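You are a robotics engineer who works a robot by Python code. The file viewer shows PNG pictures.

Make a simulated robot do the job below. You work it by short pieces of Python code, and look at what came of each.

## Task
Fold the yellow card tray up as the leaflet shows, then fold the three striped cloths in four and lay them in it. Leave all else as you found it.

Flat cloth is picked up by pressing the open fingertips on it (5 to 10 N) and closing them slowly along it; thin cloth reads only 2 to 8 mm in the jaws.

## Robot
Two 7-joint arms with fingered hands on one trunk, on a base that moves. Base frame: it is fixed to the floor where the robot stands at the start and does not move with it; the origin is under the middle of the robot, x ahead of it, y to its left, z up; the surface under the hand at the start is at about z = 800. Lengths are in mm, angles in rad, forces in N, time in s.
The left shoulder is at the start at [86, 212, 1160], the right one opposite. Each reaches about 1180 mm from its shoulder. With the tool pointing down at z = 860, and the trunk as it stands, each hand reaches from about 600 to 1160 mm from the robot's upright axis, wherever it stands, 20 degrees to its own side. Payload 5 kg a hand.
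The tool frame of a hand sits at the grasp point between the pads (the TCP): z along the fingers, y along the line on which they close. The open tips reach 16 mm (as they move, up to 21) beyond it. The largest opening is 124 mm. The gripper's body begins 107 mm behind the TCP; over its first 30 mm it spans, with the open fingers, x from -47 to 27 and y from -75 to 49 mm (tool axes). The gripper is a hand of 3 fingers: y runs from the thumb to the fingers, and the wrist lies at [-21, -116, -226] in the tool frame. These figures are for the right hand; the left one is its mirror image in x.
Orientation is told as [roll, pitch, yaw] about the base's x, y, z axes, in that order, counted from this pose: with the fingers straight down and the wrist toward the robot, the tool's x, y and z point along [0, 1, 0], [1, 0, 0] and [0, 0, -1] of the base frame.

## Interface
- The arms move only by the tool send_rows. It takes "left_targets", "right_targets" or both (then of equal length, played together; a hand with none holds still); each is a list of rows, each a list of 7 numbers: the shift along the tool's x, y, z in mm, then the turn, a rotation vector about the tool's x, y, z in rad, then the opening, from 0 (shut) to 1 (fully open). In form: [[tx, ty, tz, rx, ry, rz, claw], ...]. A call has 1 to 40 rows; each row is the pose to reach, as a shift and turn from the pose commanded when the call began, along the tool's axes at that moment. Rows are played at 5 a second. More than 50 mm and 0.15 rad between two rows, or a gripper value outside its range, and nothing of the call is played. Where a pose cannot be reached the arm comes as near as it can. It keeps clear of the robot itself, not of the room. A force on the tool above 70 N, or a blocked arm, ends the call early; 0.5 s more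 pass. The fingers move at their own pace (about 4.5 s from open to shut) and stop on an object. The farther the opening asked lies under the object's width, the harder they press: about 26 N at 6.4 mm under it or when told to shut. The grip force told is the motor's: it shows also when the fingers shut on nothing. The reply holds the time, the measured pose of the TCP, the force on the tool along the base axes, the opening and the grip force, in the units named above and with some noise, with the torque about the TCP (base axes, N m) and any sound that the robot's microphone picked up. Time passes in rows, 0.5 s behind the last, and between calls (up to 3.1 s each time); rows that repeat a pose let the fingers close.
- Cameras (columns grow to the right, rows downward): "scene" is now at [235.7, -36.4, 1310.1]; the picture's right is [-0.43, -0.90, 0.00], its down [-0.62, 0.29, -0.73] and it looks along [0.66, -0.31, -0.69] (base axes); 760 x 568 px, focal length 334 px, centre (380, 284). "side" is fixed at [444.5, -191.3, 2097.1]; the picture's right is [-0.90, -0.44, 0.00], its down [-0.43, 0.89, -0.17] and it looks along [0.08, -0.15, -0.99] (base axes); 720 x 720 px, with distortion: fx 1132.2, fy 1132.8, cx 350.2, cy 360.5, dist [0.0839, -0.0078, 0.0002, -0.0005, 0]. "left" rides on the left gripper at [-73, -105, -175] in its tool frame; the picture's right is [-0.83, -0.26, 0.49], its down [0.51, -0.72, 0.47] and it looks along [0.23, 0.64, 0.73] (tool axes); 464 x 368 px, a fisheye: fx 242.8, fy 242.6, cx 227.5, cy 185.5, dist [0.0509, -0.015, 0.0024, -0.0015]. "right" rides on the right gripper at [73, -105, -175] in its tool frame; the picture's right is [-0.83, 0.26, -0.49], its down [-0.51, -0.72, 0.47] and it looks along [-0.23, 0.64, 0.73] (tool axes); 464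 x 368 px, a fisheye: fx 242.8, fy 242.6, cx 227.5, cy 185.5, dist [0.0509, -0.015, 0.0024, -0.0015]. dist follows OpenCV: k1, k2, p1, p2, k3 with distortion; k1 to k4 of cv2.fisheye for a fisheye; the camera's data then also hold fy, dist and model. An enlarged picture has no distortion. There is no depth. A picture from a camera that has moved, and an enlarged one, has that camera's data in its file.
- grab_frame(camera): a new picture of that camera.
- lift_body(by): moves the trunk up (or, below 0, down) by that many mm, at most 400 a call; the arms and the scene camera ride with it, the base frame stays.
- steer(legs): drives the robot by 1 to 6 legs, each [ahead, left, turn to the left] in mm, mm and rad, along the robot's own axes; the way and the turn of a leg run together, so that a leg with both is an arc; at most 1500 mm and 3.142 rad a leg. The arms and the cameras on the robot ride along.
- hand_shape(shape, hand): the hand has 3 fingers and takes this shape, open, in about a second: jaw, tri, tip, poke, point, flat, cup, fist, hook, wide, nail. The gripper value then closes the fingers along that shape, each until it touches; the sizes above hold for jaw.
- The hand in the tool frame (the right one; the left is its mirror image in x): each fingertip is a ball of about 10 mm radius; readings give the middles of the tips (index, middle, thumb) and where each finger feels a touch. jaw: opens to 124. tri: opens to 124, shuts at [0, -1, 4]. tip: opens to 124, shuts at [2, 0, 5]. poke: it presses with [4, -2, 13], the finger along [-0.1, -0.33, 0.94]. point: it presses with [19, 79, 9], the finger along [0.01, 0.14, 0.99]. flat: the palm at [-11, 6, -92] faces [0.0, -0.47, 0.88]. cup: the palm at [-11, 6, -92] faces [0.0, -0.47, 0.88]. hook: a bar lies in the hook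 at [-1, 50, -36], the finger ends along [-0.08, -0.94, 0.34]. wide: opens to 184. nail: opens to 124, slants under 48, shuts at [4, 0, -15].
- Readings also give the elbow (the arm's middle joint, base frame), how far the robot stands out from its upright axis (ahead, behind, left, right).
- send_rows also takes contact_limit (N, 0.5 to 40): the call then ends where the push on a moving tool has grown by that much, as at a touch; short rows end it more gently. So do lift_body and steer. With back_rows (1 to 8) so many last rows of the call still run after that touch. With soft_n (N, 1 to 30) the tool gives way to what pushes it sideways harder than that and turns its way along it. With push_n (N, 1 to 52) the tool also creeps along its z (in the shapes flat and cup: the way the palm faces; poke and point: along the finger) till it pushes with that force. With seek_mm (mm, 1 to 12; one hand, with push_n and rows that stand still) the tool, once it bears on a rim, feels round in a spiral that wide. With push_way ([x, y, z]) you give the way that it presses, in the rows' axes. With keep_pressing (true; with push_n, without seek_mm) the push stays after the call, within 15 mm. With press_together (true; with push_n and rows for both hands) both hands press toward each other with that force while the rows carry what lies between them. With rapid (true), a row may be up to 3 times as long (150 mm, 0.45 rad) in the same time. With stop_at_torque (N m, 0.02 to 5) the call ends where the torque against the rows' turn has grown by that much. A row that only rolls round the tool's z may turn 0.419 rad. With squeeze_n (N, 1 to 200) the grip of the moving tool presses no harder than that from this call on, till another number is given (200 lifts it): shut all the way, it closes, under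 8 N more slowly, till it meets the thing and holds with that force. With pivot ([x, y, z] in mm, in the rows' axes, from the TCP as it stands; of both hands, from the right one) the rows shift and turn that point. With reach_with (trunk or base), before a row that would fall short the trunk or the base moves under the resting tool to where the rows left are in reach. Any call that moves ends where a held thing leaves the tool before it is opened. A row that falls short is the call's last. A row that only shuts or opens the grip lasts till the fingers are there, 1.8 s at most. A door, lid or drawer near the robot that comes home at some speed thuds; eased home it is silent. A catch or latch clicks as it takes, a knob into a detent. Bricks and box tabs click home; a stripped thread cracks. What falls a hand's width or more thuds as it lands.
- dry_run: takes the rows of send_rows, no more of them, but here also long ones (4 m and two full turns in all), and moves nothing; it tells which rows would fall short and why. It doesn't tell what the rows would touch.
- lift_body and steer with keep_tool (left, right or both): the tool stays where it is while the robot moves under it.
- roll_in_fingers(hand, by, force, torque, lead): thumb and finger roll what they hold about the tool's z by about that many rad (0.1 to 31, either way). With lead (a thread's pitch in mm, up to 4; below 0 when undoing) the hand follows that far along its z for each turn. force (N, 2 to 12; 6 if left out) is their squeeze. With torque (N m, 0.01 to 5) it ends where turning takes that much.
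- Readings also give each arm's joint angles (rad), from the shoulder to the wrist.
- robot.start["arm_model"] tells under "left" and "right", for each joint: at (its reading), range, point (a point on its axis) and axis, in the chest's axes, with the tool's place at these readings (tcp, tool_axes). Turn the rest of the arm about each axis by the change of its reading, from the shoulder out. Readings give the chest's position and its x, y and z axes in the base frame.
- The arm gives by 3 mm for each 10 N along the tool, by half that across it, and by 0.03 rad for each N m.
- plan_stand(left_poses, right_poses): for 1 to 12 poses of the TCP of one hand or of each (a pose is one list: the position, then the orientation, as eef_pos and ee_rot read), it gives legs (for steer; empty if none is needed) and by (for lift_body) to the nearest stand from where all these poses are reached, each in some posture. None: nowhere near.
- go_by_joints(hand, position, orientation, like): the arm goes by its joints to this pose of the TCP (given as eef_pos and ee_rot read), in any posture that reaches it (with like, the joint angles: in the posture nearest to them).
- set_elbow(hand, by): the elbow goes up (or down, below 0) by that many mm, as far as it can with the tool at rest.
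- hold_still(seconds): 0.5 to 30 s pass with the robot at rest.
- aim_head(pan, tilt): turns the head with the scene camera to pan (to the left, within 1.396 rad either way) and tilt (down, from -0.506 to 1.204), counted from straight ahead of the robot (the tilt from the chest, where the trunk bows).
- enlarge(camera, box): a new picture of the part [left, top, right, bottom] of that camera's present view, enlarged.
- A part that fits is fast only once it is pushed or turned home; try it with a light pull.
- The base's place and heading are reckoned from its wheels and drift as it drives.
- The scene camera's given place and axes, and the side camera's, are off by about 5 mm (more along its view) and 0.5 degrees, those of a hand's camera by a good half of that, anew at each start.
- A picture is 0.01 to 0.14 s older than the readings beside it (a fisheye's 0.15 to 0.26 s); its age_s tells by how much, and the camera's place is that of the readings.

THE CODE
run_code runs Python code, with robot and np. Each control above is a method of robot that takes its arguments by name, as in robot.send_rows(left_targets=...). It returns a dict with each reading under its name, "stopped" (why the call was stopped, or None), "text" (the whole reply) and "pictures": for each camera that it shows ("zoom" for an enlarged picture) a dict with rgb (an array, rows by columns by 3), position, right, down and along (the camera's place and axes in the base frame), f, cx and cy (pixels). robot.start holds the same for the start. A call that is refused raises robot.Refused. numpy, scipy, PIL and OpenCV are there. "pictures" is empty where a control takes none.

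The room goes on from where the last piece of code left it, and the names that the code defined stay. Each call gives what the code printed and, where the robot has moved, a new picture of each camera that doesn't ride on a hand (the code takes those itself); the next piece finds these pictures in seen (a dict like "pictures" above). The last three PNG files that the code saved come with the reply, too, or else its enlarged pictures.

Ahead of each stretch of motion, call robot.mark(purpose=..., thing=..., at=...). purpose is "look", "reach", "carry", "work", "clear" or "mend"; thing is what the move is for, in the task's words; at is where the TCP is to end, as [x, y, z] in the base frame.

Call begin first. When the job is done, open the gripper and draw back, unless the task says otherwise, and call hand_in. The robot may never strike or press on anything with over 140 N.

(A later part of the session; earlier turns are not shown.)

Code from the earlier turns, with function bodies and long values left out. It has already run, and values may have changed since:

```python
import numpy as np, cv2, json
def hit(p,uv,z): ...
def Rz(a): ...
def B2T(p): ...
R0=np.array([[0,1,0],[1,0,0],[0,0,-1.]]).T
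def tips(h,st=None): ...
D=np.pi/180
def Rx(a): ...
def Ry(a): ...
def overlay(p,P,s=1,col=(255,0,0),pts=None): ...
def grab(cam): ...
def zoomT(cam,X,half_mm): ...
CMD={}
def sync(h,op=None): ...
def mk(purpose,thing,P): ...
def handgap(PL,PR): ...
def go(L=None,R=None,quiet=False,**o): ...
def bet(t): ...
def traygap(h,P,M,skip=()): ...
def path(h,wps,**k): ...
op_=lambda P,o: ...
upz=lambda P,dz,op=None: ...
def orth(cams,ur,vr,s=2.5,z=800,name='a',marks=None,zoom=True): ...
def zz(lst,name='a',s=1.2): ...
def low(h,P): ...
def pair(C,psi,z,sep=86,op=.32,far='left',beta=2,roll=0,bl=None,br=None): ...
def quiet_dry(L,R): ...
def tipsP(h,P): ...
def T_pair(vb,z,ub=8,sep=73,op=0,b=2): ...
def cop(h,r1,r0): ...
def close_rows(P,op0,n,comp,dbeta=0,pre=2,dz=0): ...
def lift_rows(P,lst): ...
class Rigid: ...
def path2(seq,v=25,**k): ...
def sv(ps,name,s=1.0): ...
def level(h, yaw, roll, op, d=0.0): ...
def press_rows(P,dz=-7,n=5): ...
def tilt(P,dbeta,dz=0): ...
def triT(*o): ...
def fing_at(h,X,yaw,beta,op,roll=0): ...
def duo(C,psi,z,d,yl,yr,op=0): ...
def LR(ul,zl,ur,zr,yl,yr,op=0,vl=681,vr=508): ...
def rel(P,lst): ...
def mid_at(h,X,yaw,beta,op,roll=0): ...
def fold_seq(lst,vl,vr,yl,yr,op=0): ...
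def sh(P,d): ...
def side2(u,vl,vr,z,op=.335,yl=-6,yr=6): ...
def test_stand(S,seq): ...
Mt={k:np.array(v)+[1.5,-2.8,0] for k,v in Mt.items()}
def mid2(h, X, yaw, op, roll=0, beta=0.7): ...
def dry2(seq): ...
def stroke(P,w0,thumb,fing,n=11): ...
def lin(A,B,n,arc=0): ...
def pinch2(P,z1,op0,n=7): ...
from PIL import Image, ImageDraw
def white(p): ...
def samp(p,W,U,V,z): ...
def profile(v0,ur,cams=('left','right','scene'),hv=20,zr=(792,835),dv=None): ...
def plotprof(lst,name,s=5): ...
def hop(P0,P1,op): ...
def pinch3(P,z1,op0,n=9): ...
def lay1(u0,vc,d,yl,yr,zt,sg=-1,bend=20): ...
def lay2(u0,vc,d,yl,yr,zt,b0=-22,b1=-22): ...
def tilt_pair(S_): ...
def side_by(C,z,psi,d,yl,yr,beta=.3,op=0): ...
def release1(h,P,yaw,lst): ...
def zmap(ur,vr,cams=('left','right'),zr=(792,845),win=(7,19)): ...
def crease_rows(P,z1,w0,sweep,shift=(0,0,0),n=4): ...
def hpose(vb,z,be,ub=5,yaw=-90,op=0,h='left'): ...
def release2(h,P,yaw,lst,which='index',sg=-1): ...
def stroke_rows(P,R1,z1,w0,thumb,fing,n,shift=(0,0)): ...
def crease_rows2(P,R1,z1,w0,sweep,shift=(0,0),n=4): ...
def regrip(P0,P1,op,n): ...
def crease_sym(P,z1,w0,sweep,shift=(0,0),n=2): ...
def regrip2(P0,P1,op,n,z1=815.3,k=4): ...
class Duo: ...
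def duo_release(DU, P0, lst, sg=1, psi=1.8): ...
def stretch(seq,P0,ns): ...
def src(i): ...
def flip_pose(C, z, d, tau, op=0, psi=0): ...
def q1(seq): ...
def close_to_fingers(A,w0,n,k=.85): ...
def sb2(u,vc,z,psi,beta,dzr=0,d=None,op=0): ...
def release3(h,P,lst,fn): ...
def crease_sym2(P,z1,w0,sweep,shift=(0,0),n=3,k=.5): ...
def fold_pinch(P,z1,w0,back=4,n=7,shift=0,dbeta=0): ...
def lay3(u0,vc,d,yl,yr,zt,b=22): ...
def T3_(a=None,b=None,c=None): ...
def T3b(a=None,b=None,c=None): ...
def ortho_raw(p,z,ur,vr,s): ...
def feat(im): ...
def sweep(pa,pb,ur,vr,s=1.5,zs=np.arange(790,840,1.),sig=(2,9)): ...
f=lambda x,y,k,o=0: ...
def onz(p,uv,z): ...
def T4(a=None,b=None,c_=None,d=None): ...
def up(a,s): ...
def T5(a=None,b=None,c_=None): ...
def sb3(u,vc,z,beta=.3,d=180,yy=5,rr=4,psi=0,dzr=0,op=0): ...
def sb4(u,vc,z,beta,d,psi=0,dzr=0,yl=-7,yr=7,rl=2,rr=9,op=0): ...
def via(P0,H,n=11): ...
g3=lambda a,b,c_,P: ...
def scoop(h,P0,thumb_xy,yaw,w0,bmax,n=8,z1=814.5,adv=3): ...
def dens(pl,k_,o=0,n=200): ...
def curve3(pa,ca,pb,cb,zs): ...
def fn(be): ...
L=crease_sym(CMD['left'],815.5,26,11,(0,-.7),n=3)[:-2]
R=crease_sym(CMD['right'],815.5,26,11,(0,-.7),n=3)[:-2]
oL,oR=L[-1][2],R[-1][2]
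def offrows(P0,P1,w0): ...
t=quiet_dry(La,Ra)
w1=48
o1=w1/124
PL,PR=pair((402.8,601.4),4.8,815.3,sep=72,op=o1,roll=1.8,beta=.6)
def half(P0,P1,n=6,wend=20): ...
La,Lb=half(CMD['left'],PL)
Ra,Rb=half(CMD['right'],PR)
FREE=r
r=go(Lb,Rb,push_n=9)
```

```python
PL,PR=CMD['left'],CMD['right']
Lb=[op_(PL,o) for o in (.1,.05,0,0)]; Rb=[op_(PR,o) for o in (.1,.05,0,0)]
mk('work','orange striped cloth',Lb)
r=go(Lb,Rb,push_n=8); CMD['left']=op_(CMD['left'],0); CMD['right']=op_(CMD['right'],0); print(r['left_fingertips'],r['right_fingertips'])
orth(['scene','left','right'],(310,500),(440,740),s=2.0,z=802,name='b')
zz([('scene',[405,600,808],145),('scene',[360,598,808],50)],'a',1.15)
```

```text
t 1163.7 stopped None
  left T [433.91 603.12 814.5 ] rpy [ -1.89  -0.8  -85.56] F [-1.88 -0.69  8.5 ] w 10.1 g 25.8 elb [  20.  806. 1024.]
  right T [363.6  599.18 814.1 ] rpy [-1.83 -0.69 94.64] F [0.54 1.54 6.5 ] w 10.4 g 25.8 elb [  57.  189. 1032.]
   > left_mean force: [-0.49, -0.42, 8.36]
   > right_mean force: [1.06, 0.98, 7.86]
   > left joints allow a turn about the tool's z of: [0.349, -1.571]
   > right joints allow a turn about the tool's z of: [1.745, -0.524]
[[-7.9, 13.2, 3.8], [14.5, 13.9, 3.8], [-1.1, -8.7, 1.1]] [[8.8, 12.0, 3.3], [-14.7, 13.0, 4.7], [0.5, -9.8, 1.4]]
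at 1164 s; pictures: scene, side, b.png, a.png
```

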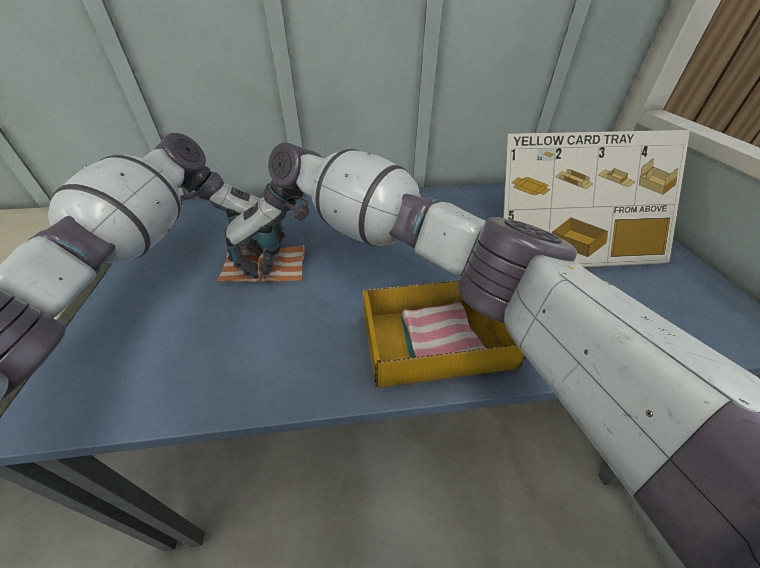

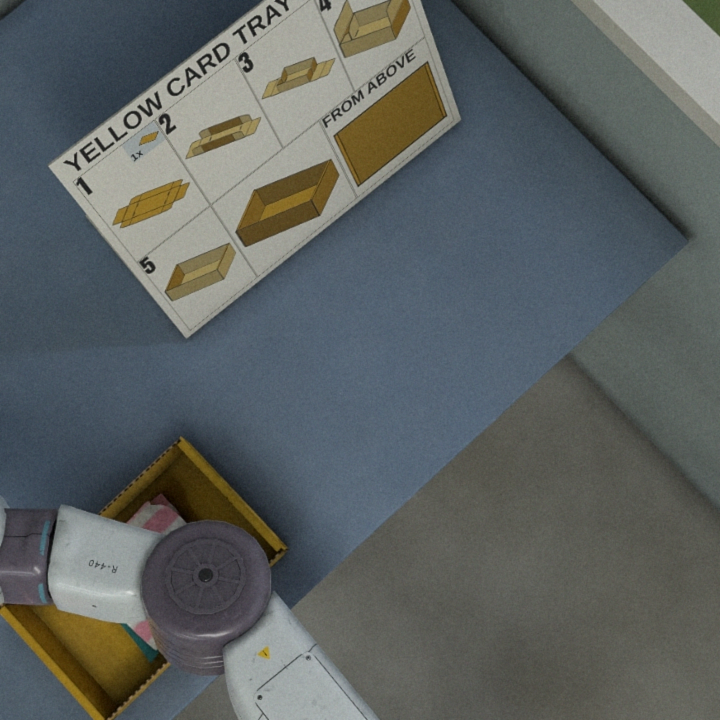

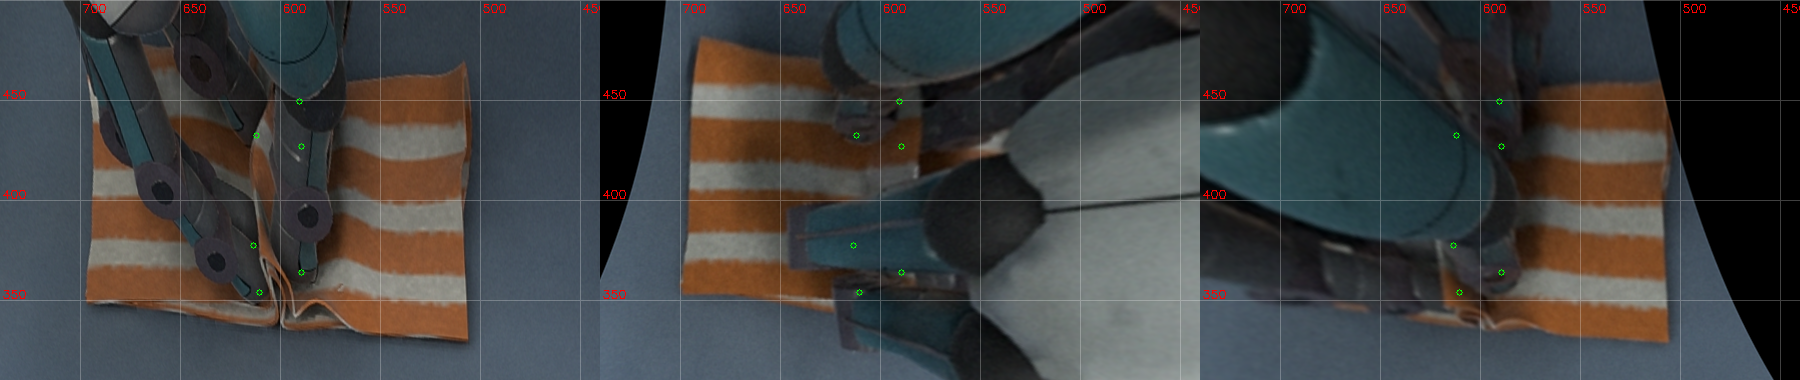

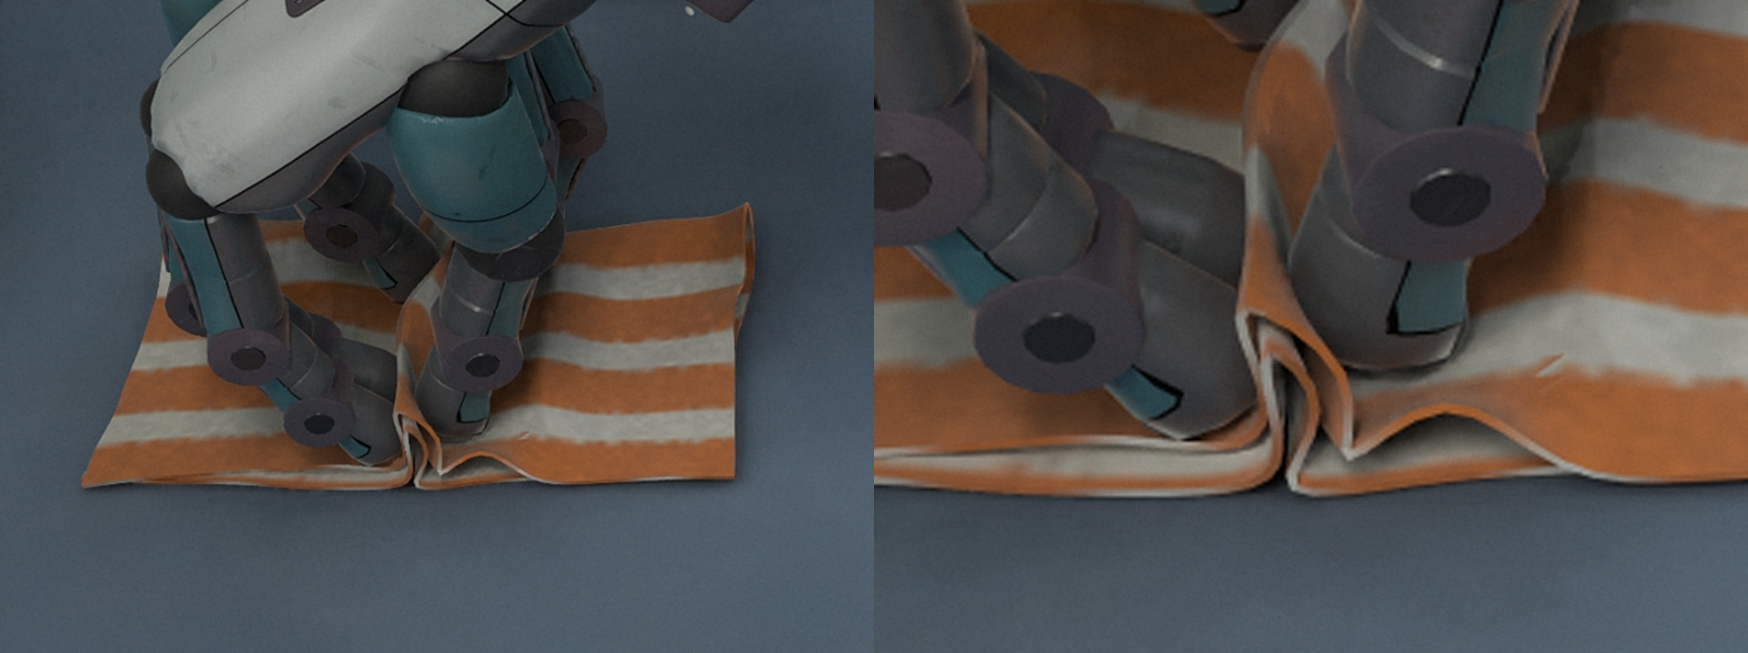

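```python
L=[upz(CMD['left'],z) for z in (7,16,27)]; R=[upz(CMD['right'],z) for z in (7,16,27)]
GD=Duo((CMD['left'][0],Rz(-85.5*D)@Ry(-.6*D)@Rx(-1.75*D)@R0,0),(CMD['right'][0],Rz(94.6*D)@Ry(-.6*D)@Rx(-1.75*D)@R0,0)); print(GD.C,GD.psi,GD.sep)
seq=[GD.at(GD.C+[0,0,72],GD.psi),GD.at([355,560,965],2.5),GD.at([225,435,1012],2),GD.tray(66,1012,6,0)]
L2=path('left',[s[0] for s in seq],v=21,start=L[-1]); R2=path('right',[s[1] for s in seq],n=len(L2),start=R[-1])
L+=L2; R+=R2; t=quiet_dry(L,R); print(len(L),len(R),t,min(handgap(a,b)[0] for a,b in zip(L,R)))
if t.startswith('every') and len(L)==len(R):
    mk('carry','orange striped cloth',L)
    r=go(L,R)
    c=(CMD['left'][0]+CMD['right'][0])/2-[0,0,66]
    ps=zoomT('scene',c,120); pl_=zoomT('left',c,110); pr_=zoomT('right',c,110); pd=zoomT('side',c,130)
    Image.fromarray(np.hstack([np.pad(im,((0,653-im.shape[0]),(0,0),(0,0))) for im in (overlay(p,{},1.15) for p in (ps,pl_,pr_))])).save('a.png')
    Image.fromarray(overlay(pd,{},1.15)).save('b.png')
```

```text
[398.76 601.15 814.3 ] 3.2033878430174823 70.41619131989454
29 29 every row is in reach 14.6
t 1170.7 stopped None
  left T [ 164.74  308.93 1005.  ] rpy [ -1.89   5.61 -86.36] F [-0.14 -0.17  0.1 ] w 9.0 g 25.9 elb [  40.  784. 1068.]
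  right T [  94.51  305.57 1007.5 ] rpy [-1.49 -6.47 93.43] F [-0.42  0.47 -1.  ] w 7.0 g 25.9 elb [-127. -178. 1084.]
   > left joints allow a turn about the tool's z of: [2.618, -1.571]
   > right joints allow a turn about the tool's z of: [2.793, -1.396]
at 1171 s; pictures: scene, side, a.png, b.png
```

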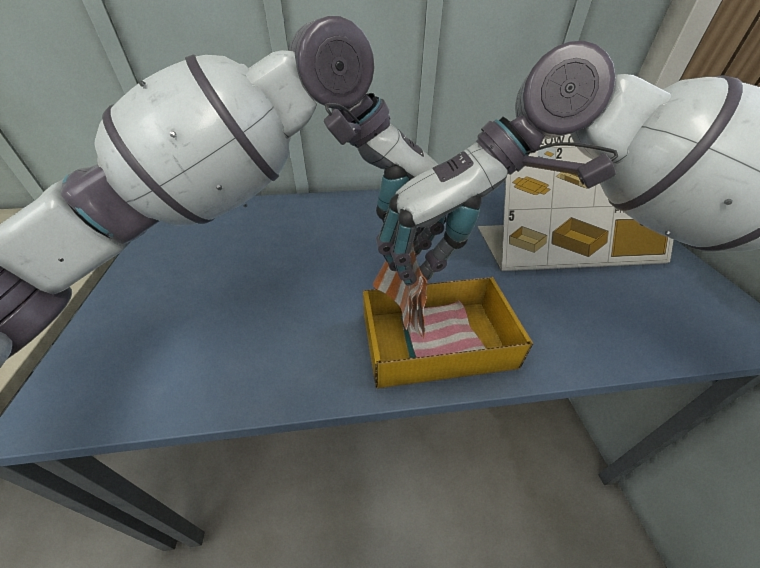

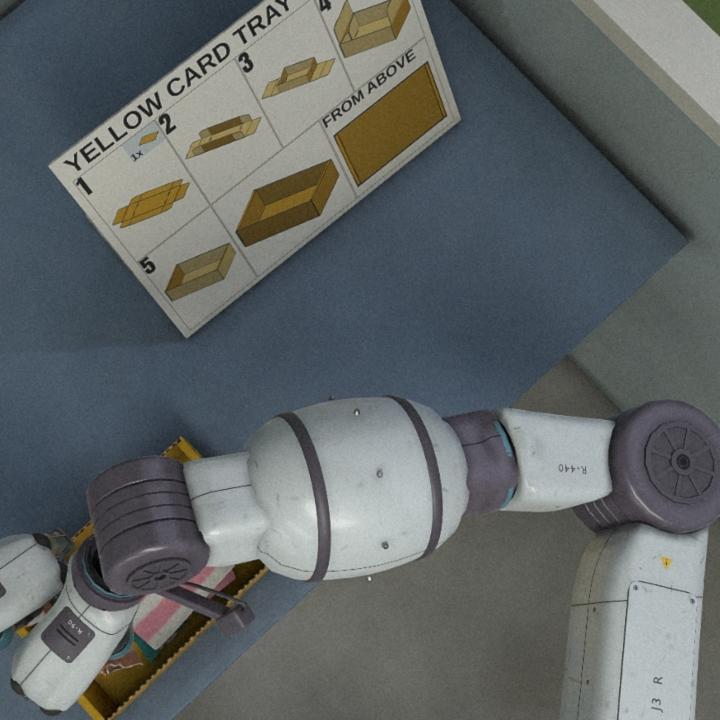

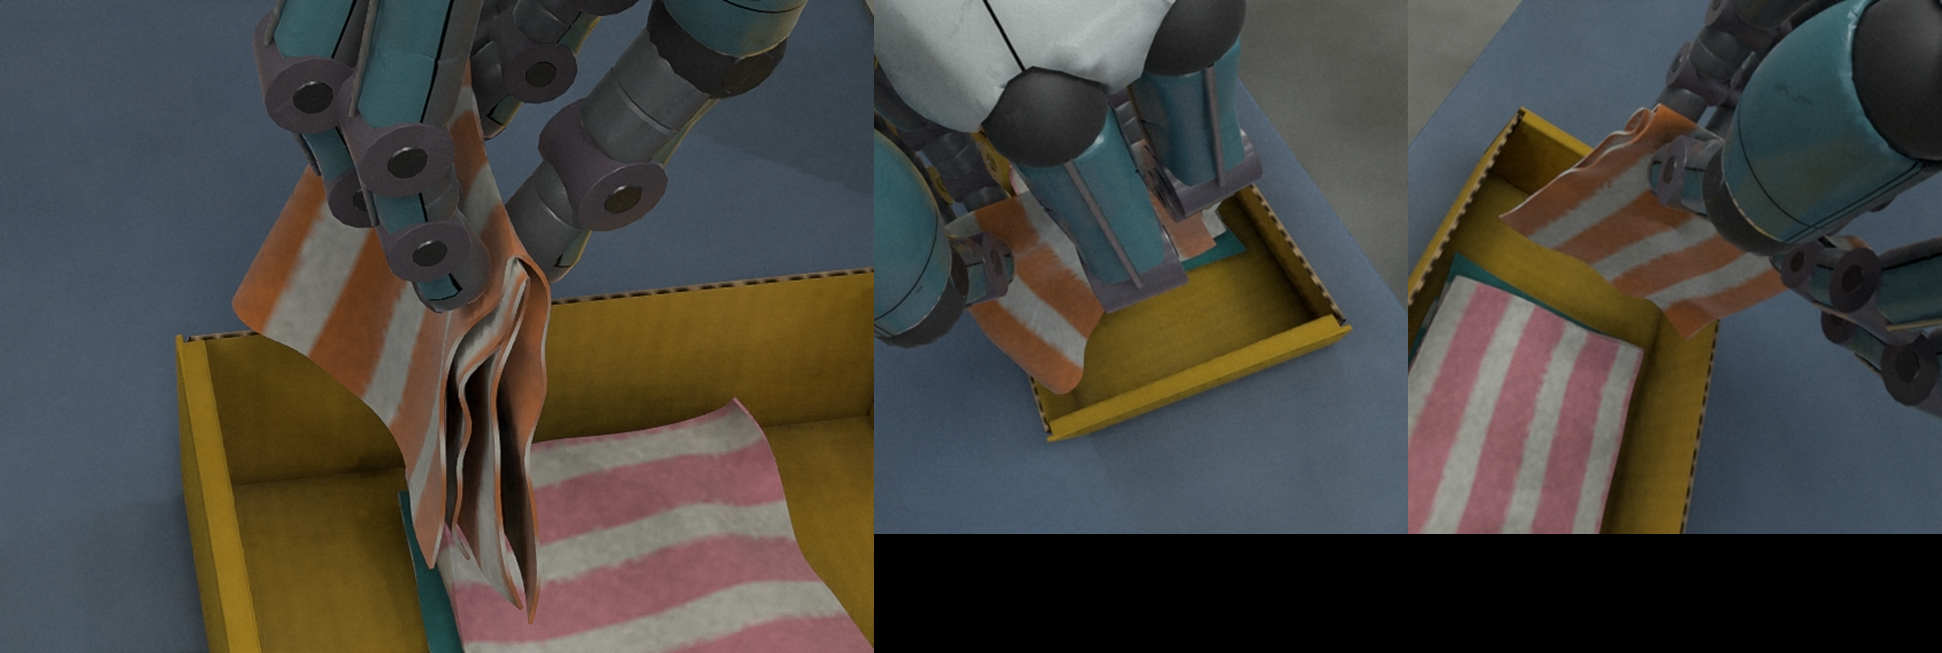

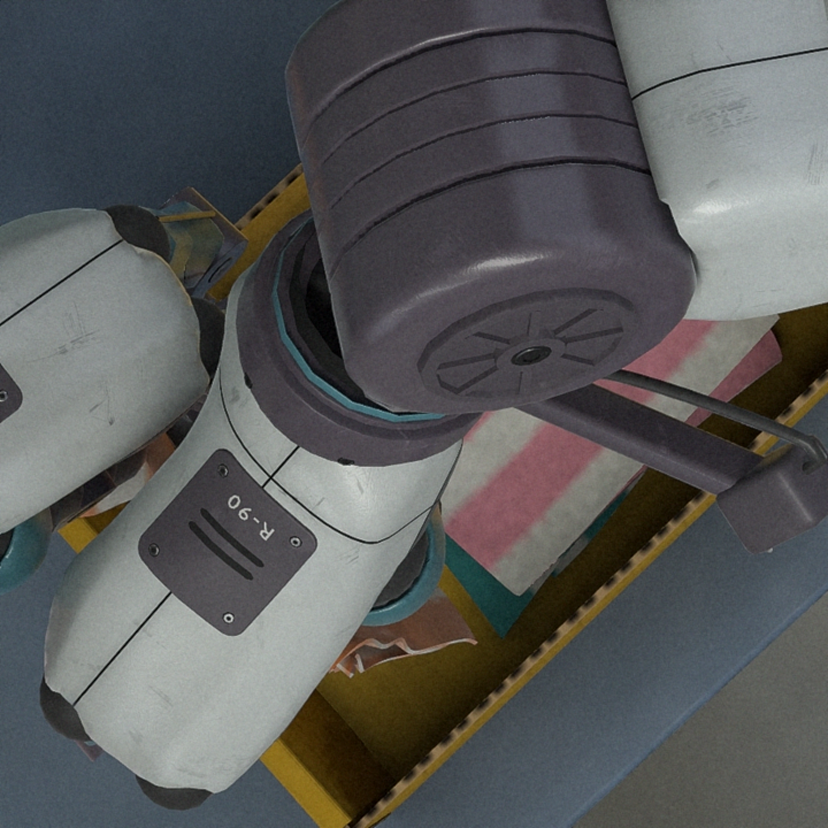

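```python
k=1.15
print('L far',T4((233,303),(1072,392)))
print('L near outer',T4((433,567),(1213,245)))
print('R near outer',T4((530,622),None,(1502,216)),T4((530,622),None,None,(476,641)))
print('R far',[B2T(hit(pr_,np.array([1688-1408,338])/k,z)).round(0) for z in (890,900,910)])
zz([('left',c+[30,20,-25],80),('right',c+[10,0,-25],90)],'a',2)
```

```text
L far (array([175.3, 361.9, 915.8]), [1.9, 1.9])
L near outer (array([ 82. , 317.3, 898. ]), [2.0, 2.0])
R near outer (array([ 56.9, 294.5, 903.6]), [0.2, 0.2]) (array([ 58.6, 295.3, 902.3]), [1.5, 1.5])
R far [array([[178., 293., 890.]]), array([[172., 289., 900.]]), array([[167., 285., 910.]])]
at 1171 s; pictures: a.png
```

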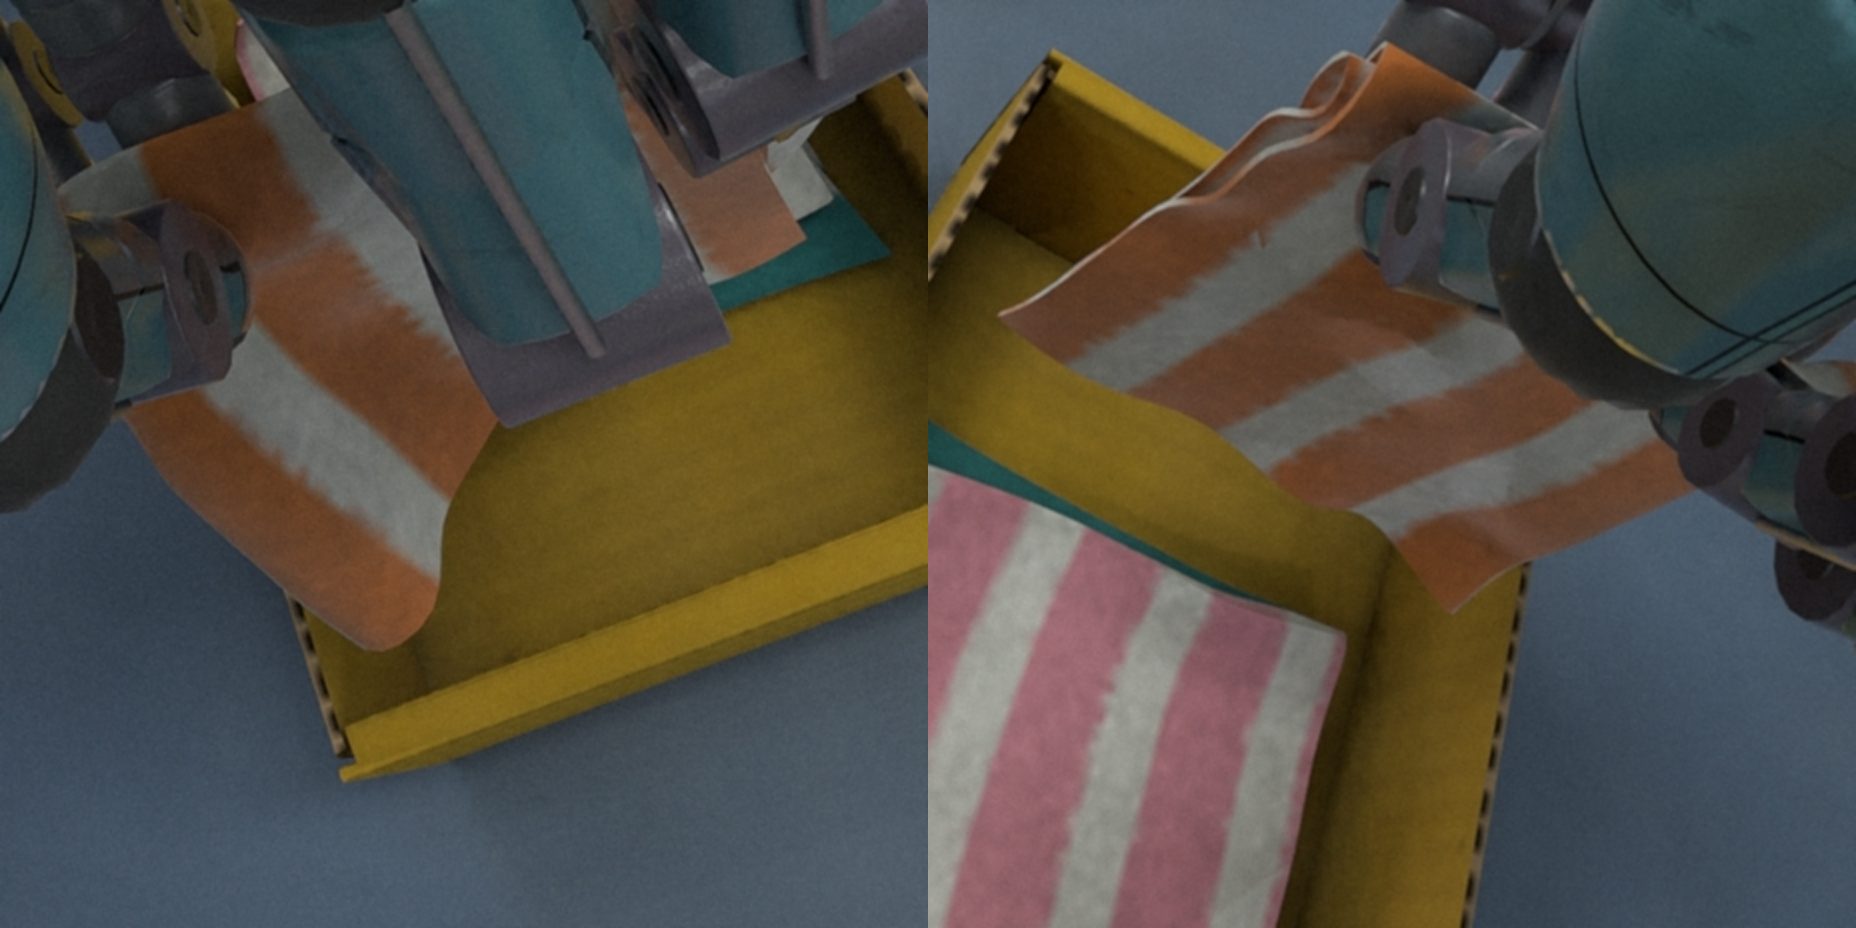

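```python
print([k for k in dir(GD) if not k.startswith('__')], GD.__dict__.keys())
zz([('scene',[129,290,880],190),('side',[129,290,880],190)],'a',1.2)
Image.fromarray(np.hstack([grab('left')['rgb'],grab('right')['rgb']])).resize((1856,736)).save('b.png')
```

```text
['C', 'L', 'R', 'at', 'psi', 'sep', 'tray'] dict_keys(['C', 'psi', 'sep', 'L', 'R'])
at 1171 s; pictures: a.png, b.png
```

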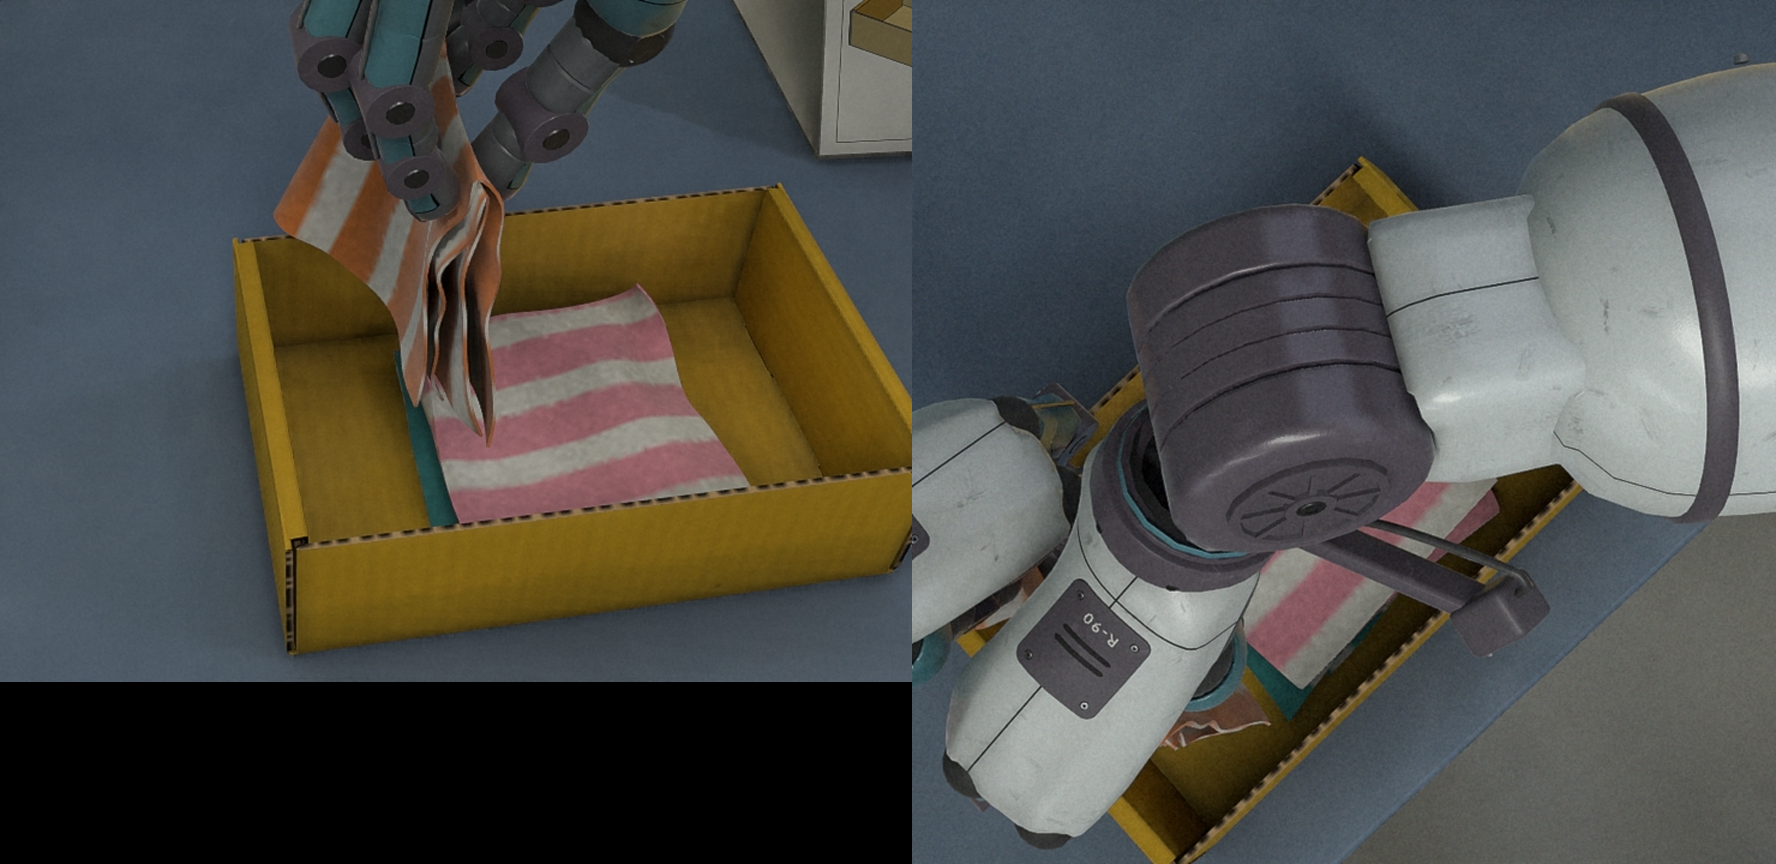

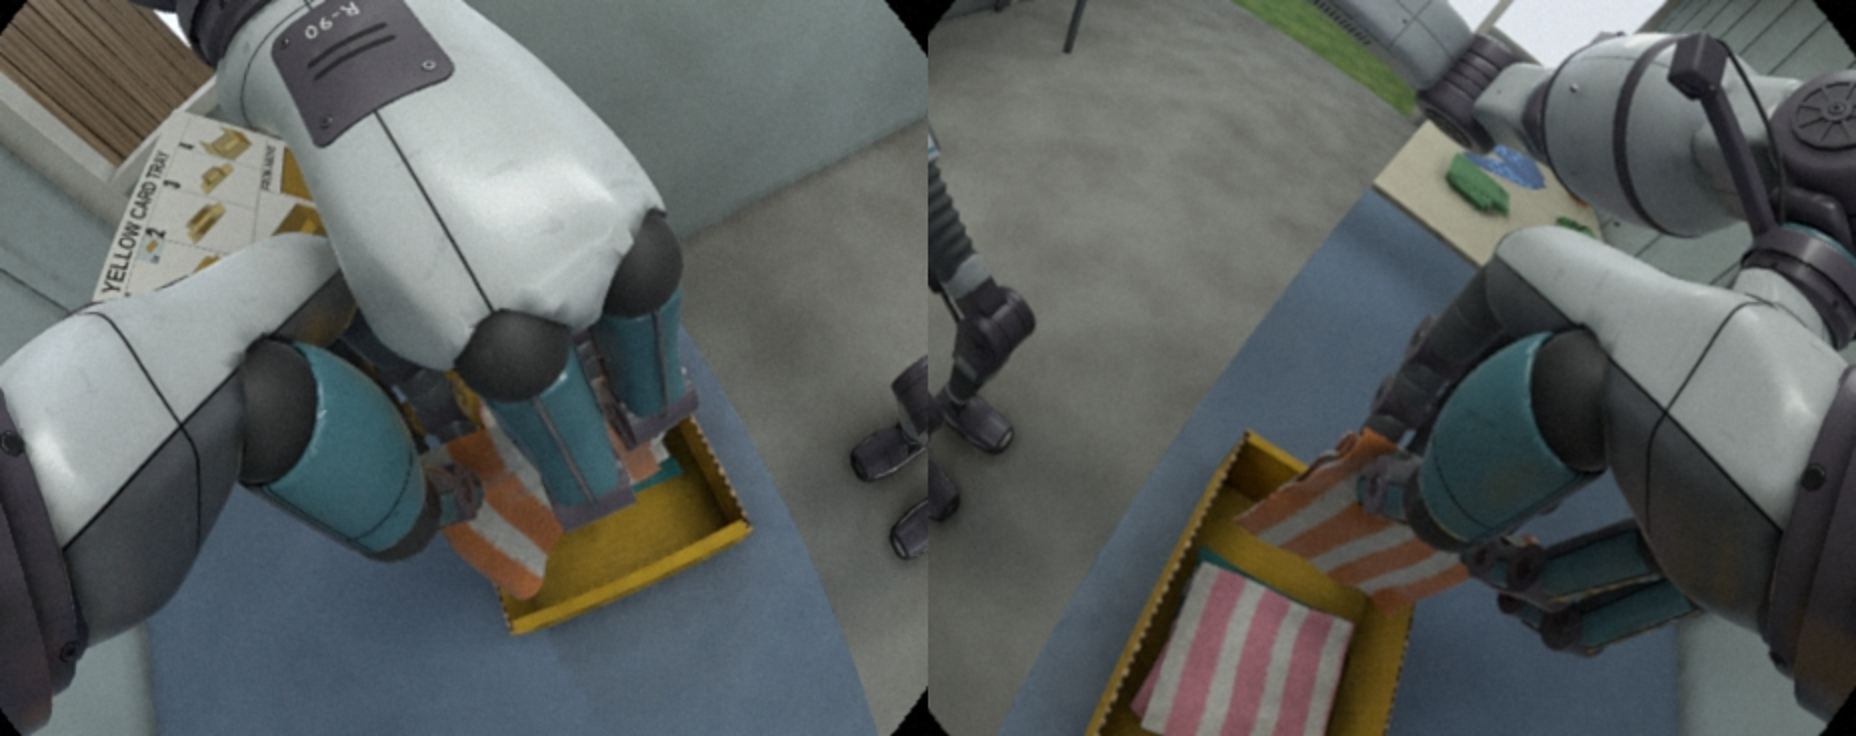

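```python
W=[(56,995,6,3),(51,962,7,6),(78,936,17,6),(84,917,22,6),(58,913,24,6),(26,895,22,6),(-6,870,17,6),(-29,850,12,6)]
lay=[GD.tray(*w) for w in W]
for w,s in zip(W,lay):
    print(w,traygap('left',s[0],Mt,('floor',)),traygap('right',s[1],Mt,('floor',)),handgap(*s))
print(Mt.keys())
L,R=path2(lay,v=13); print(len(L)); print(quiet_dry(L[:40],R[:40]))
```

```text
(56, 995, 6, 3) (109.1, 'middle2', 'far') (114.8, 'index2', 'near') (np.float64(14.8), 'palm', 'palm')
(51, 962, 7, 6) (76.3, 'middle2', 'far') (85.7, 'index2', 'near') (np.float64(14.8), 'palm', 'palm')
(78, 936, 17, 6) (50.5, 'middle2', 'far') (59.0, 'index2', 'Lin') (np.float64(14.8), 'palm', 'palm')
(84, 917, 22, 6) (30.9, 'middle1', 'far') (40.2, 'index2', 'Ltop') (np.float64(14.8), 'palm', 'palm')
(58, 913, 24, 6) (26.6, 'middle1', 'far') (48.5, 'index2', 'near') (np.float64(14.8), 'palm', 'palm')
(26, 895, 22, 6) (14.1, 'middle1', 'far') (38.0, 'index2', 'near') (np.float64(14.8), 'palm', 'palm')
(-6, 870, 17, 6) (8.7, 'middle1', 'far') (32.8, 'index2', 'near') (np.float64(14.8), 'palm', 'palm')
(-29, 850, 12, 6) (6.5, 'middle0', 'far') (19.0, 'thumb1', 'Rin') (np.float64(14.8), 'palm', 'palm')
dict_keys(['floor', 'far', 'farL', 'farR', 'near', 'nearL', 'nearR', 'L', 'Ltop', 'Lin', 'Lslot1', 'Lslot-1', 'R', 'Rtop', 'Rin', 'Rslot1', 'Rslot-1'])
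21
every row is in reach
at 1171 s; pictures: scene, side
```

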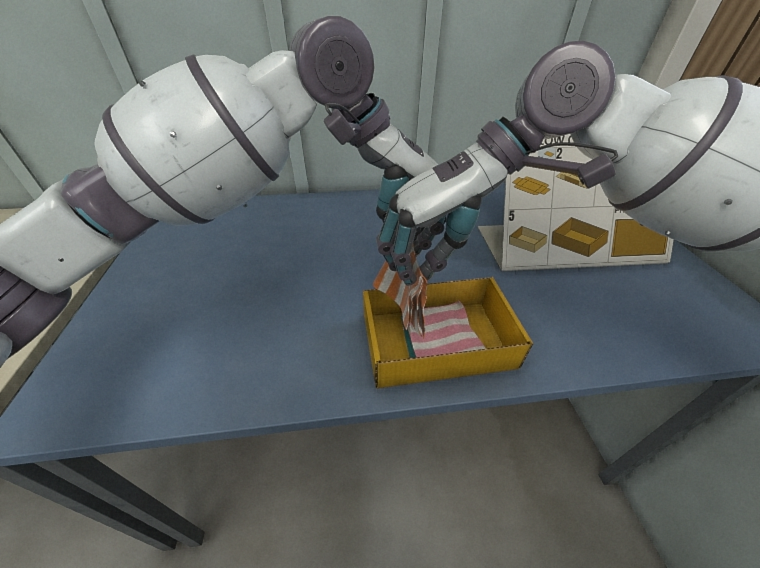

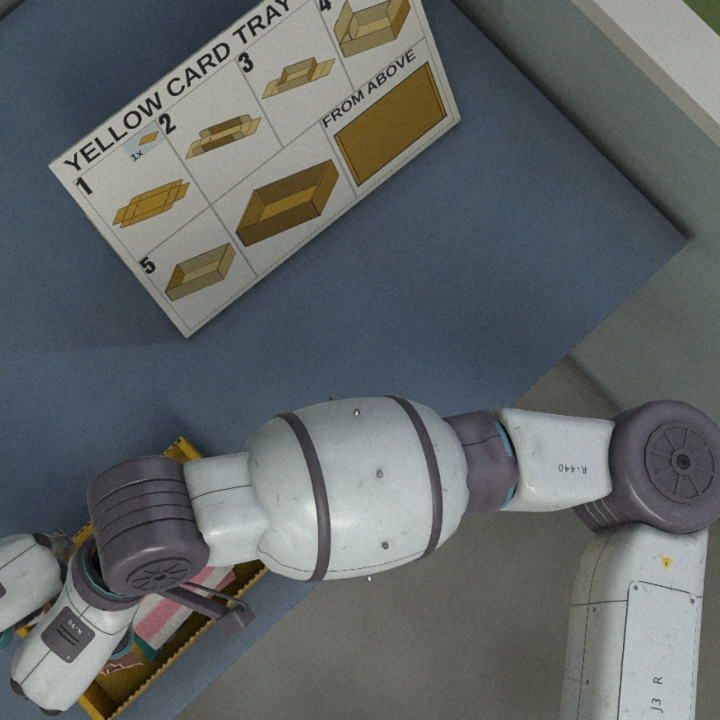

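```python
W=[(56,995,6,3),(51,962,7,6),(78,936,17,6),(84,917,22,6),(58,913,24,5),(26,895,22,3),(-6,870,17,1),(-29,850,12,0)]
lay=[GD.tray(*w) for w in W]
L,R=path2(lay[:5],v=13); print(len(L),quiet_dry(L,R))
mk('carry','orange striped cloth',lay[-1][1][0])
r=go(L,R)
zz([('scene',[129,290,850],170),('side',[129,290,850],170)],'a',1.2)
Image.fromarray(np.hstack([grab('left')['rgb'],grab('right')['rgb']])).resize((1856,736)).save('b.png')
```

```text
13 every row is in reach
t 1174.5 stopped None
  left T [169.72 301.59 906.2 ] rpy [ -1.43  23.84 -86.59] F [-0.55 -0.24  0.3 ] w 9.0 g 26.3 elb [  56.  728. 1064.]
  right T [ 98.85 297.96 908.8 ] rpy [ -2.12 -24.41  93.43] F [-0.47  0.34 -1.2 ] w 6.7 g 25.8 elb [-195. -204. 1021.]
   > left joints allow a turn about the tool's z of: [2.618, -1.571]
   > right joints allow a turn about the tool's z of: [2.793, -1.396]
at 1175 s; pictures: scene, side, a.png, b.png
```

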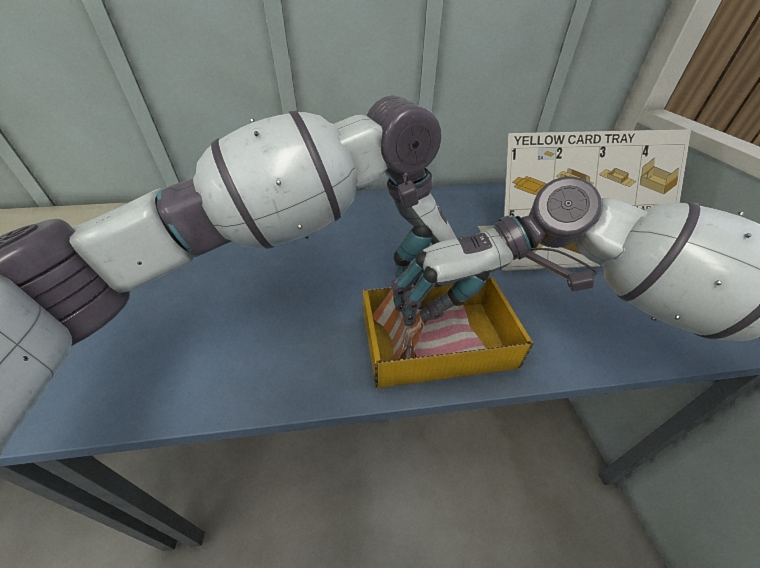

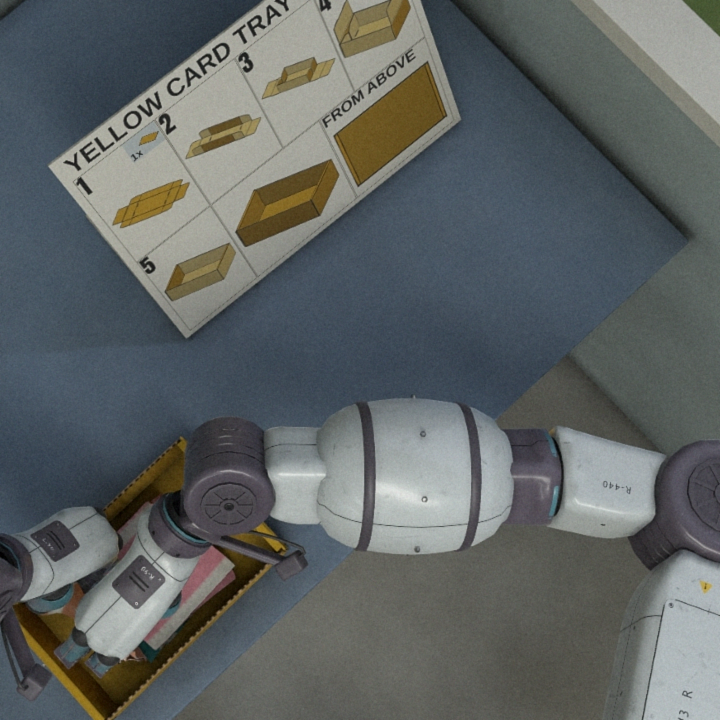

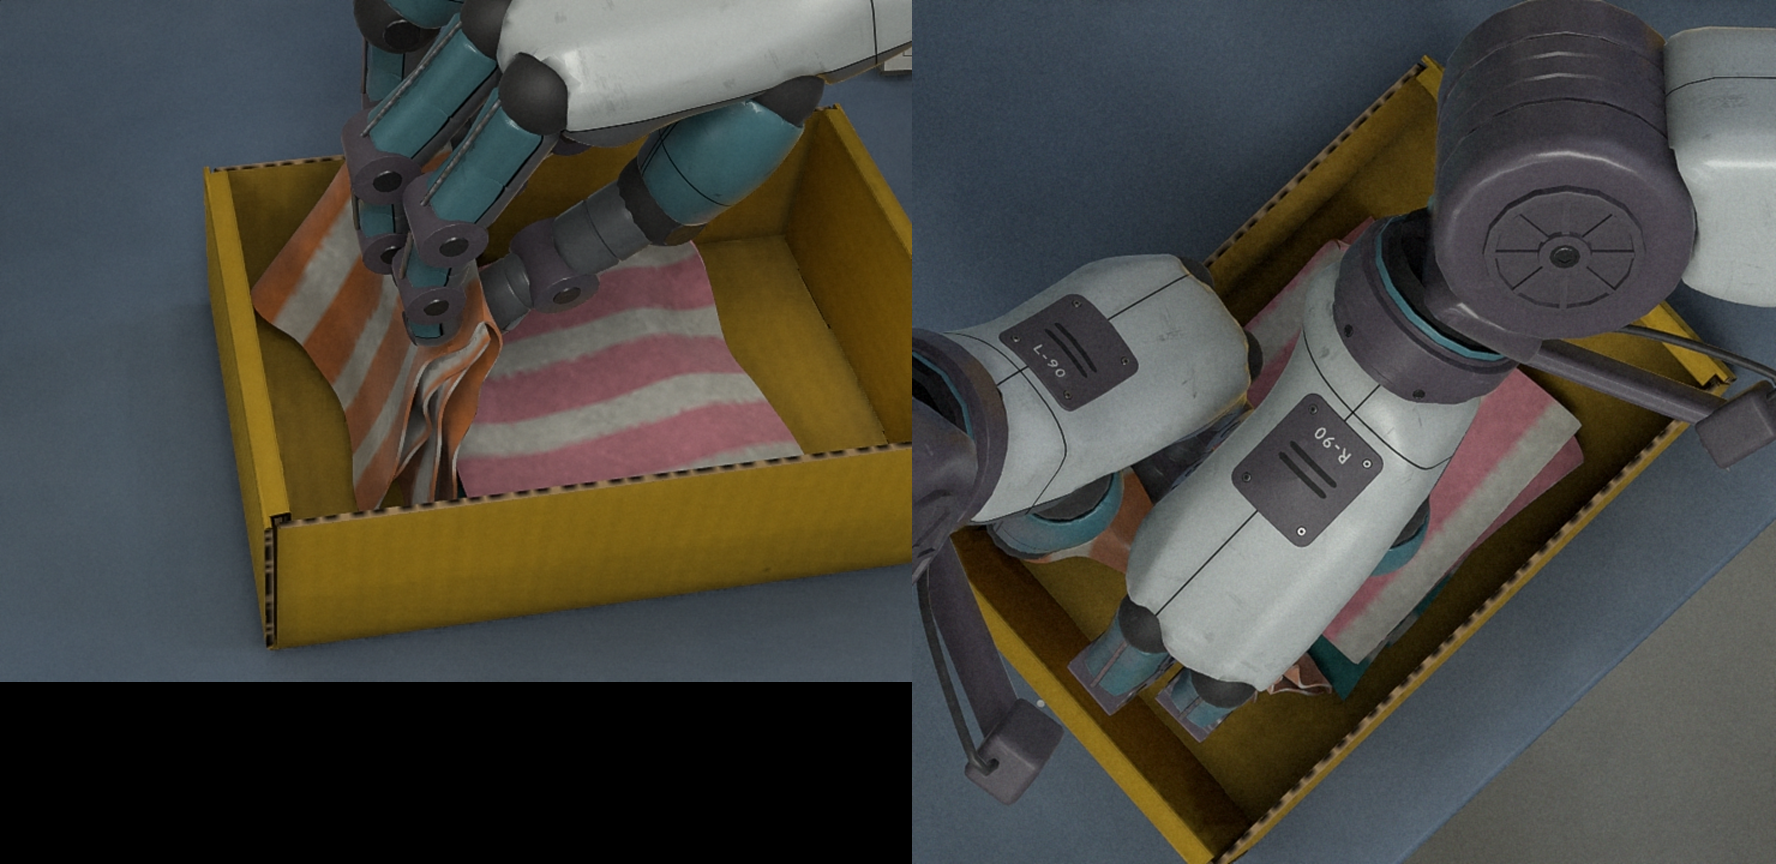

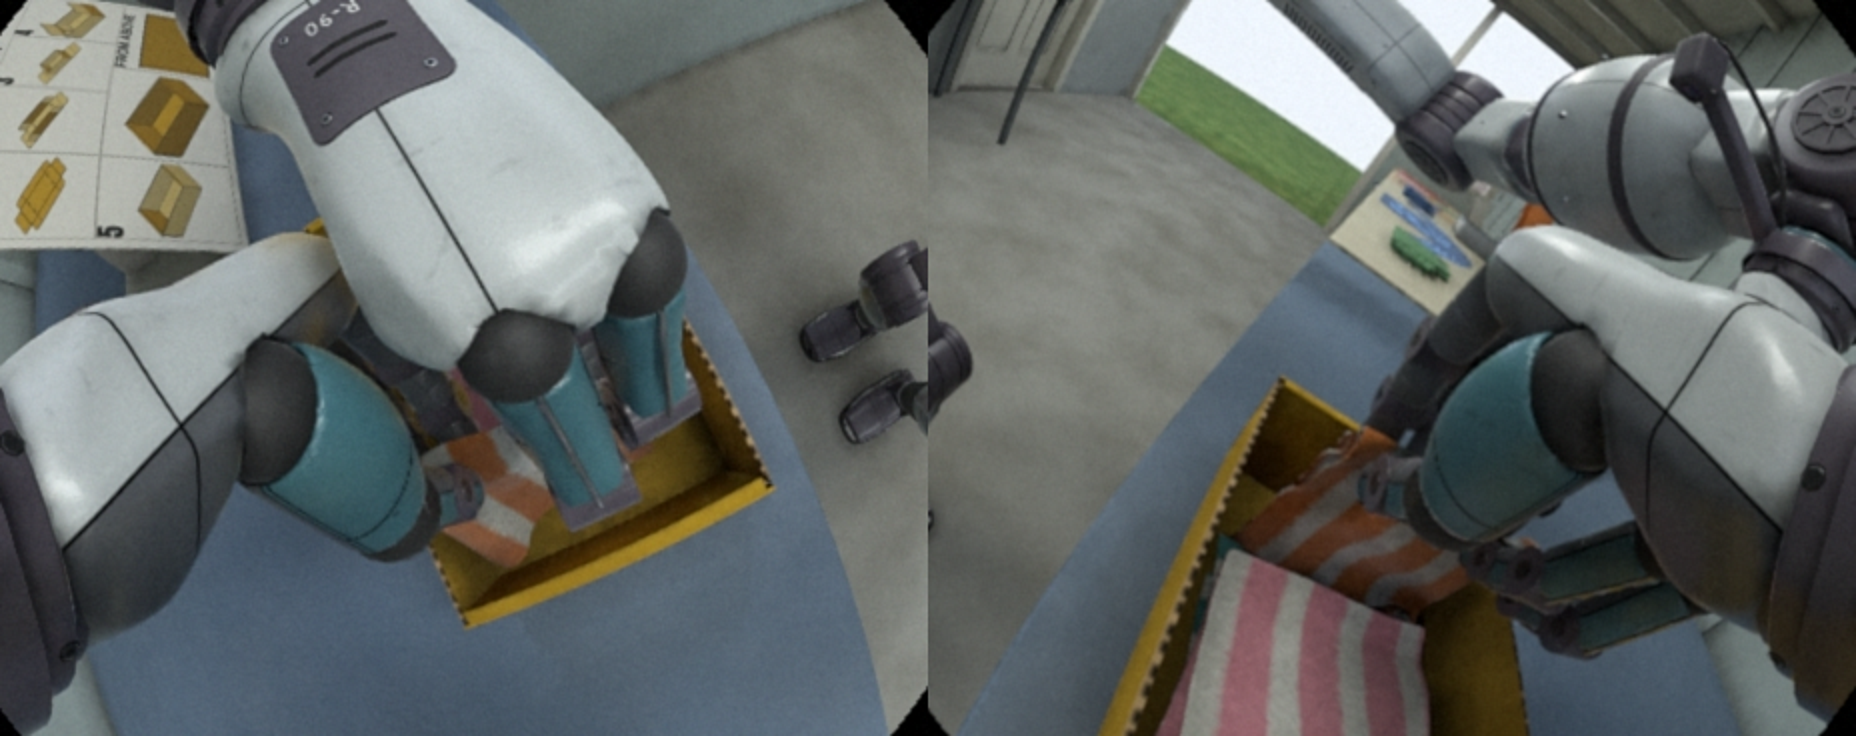

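```python
z1=robot.enlarge(camera='right',box=[130,210,300,345])['pictures']['zoom']['rgb']
Image.fromarray(z1).resize((1000,int(1000*z1.shape[0]/z1.shape[1]))).save('b.png')
zz([('scene',[100,315,830],70),('side',[80,315,815],60)],'a',1.2)
```

```text
at 1175 s; pictures: b.png, a.png
```

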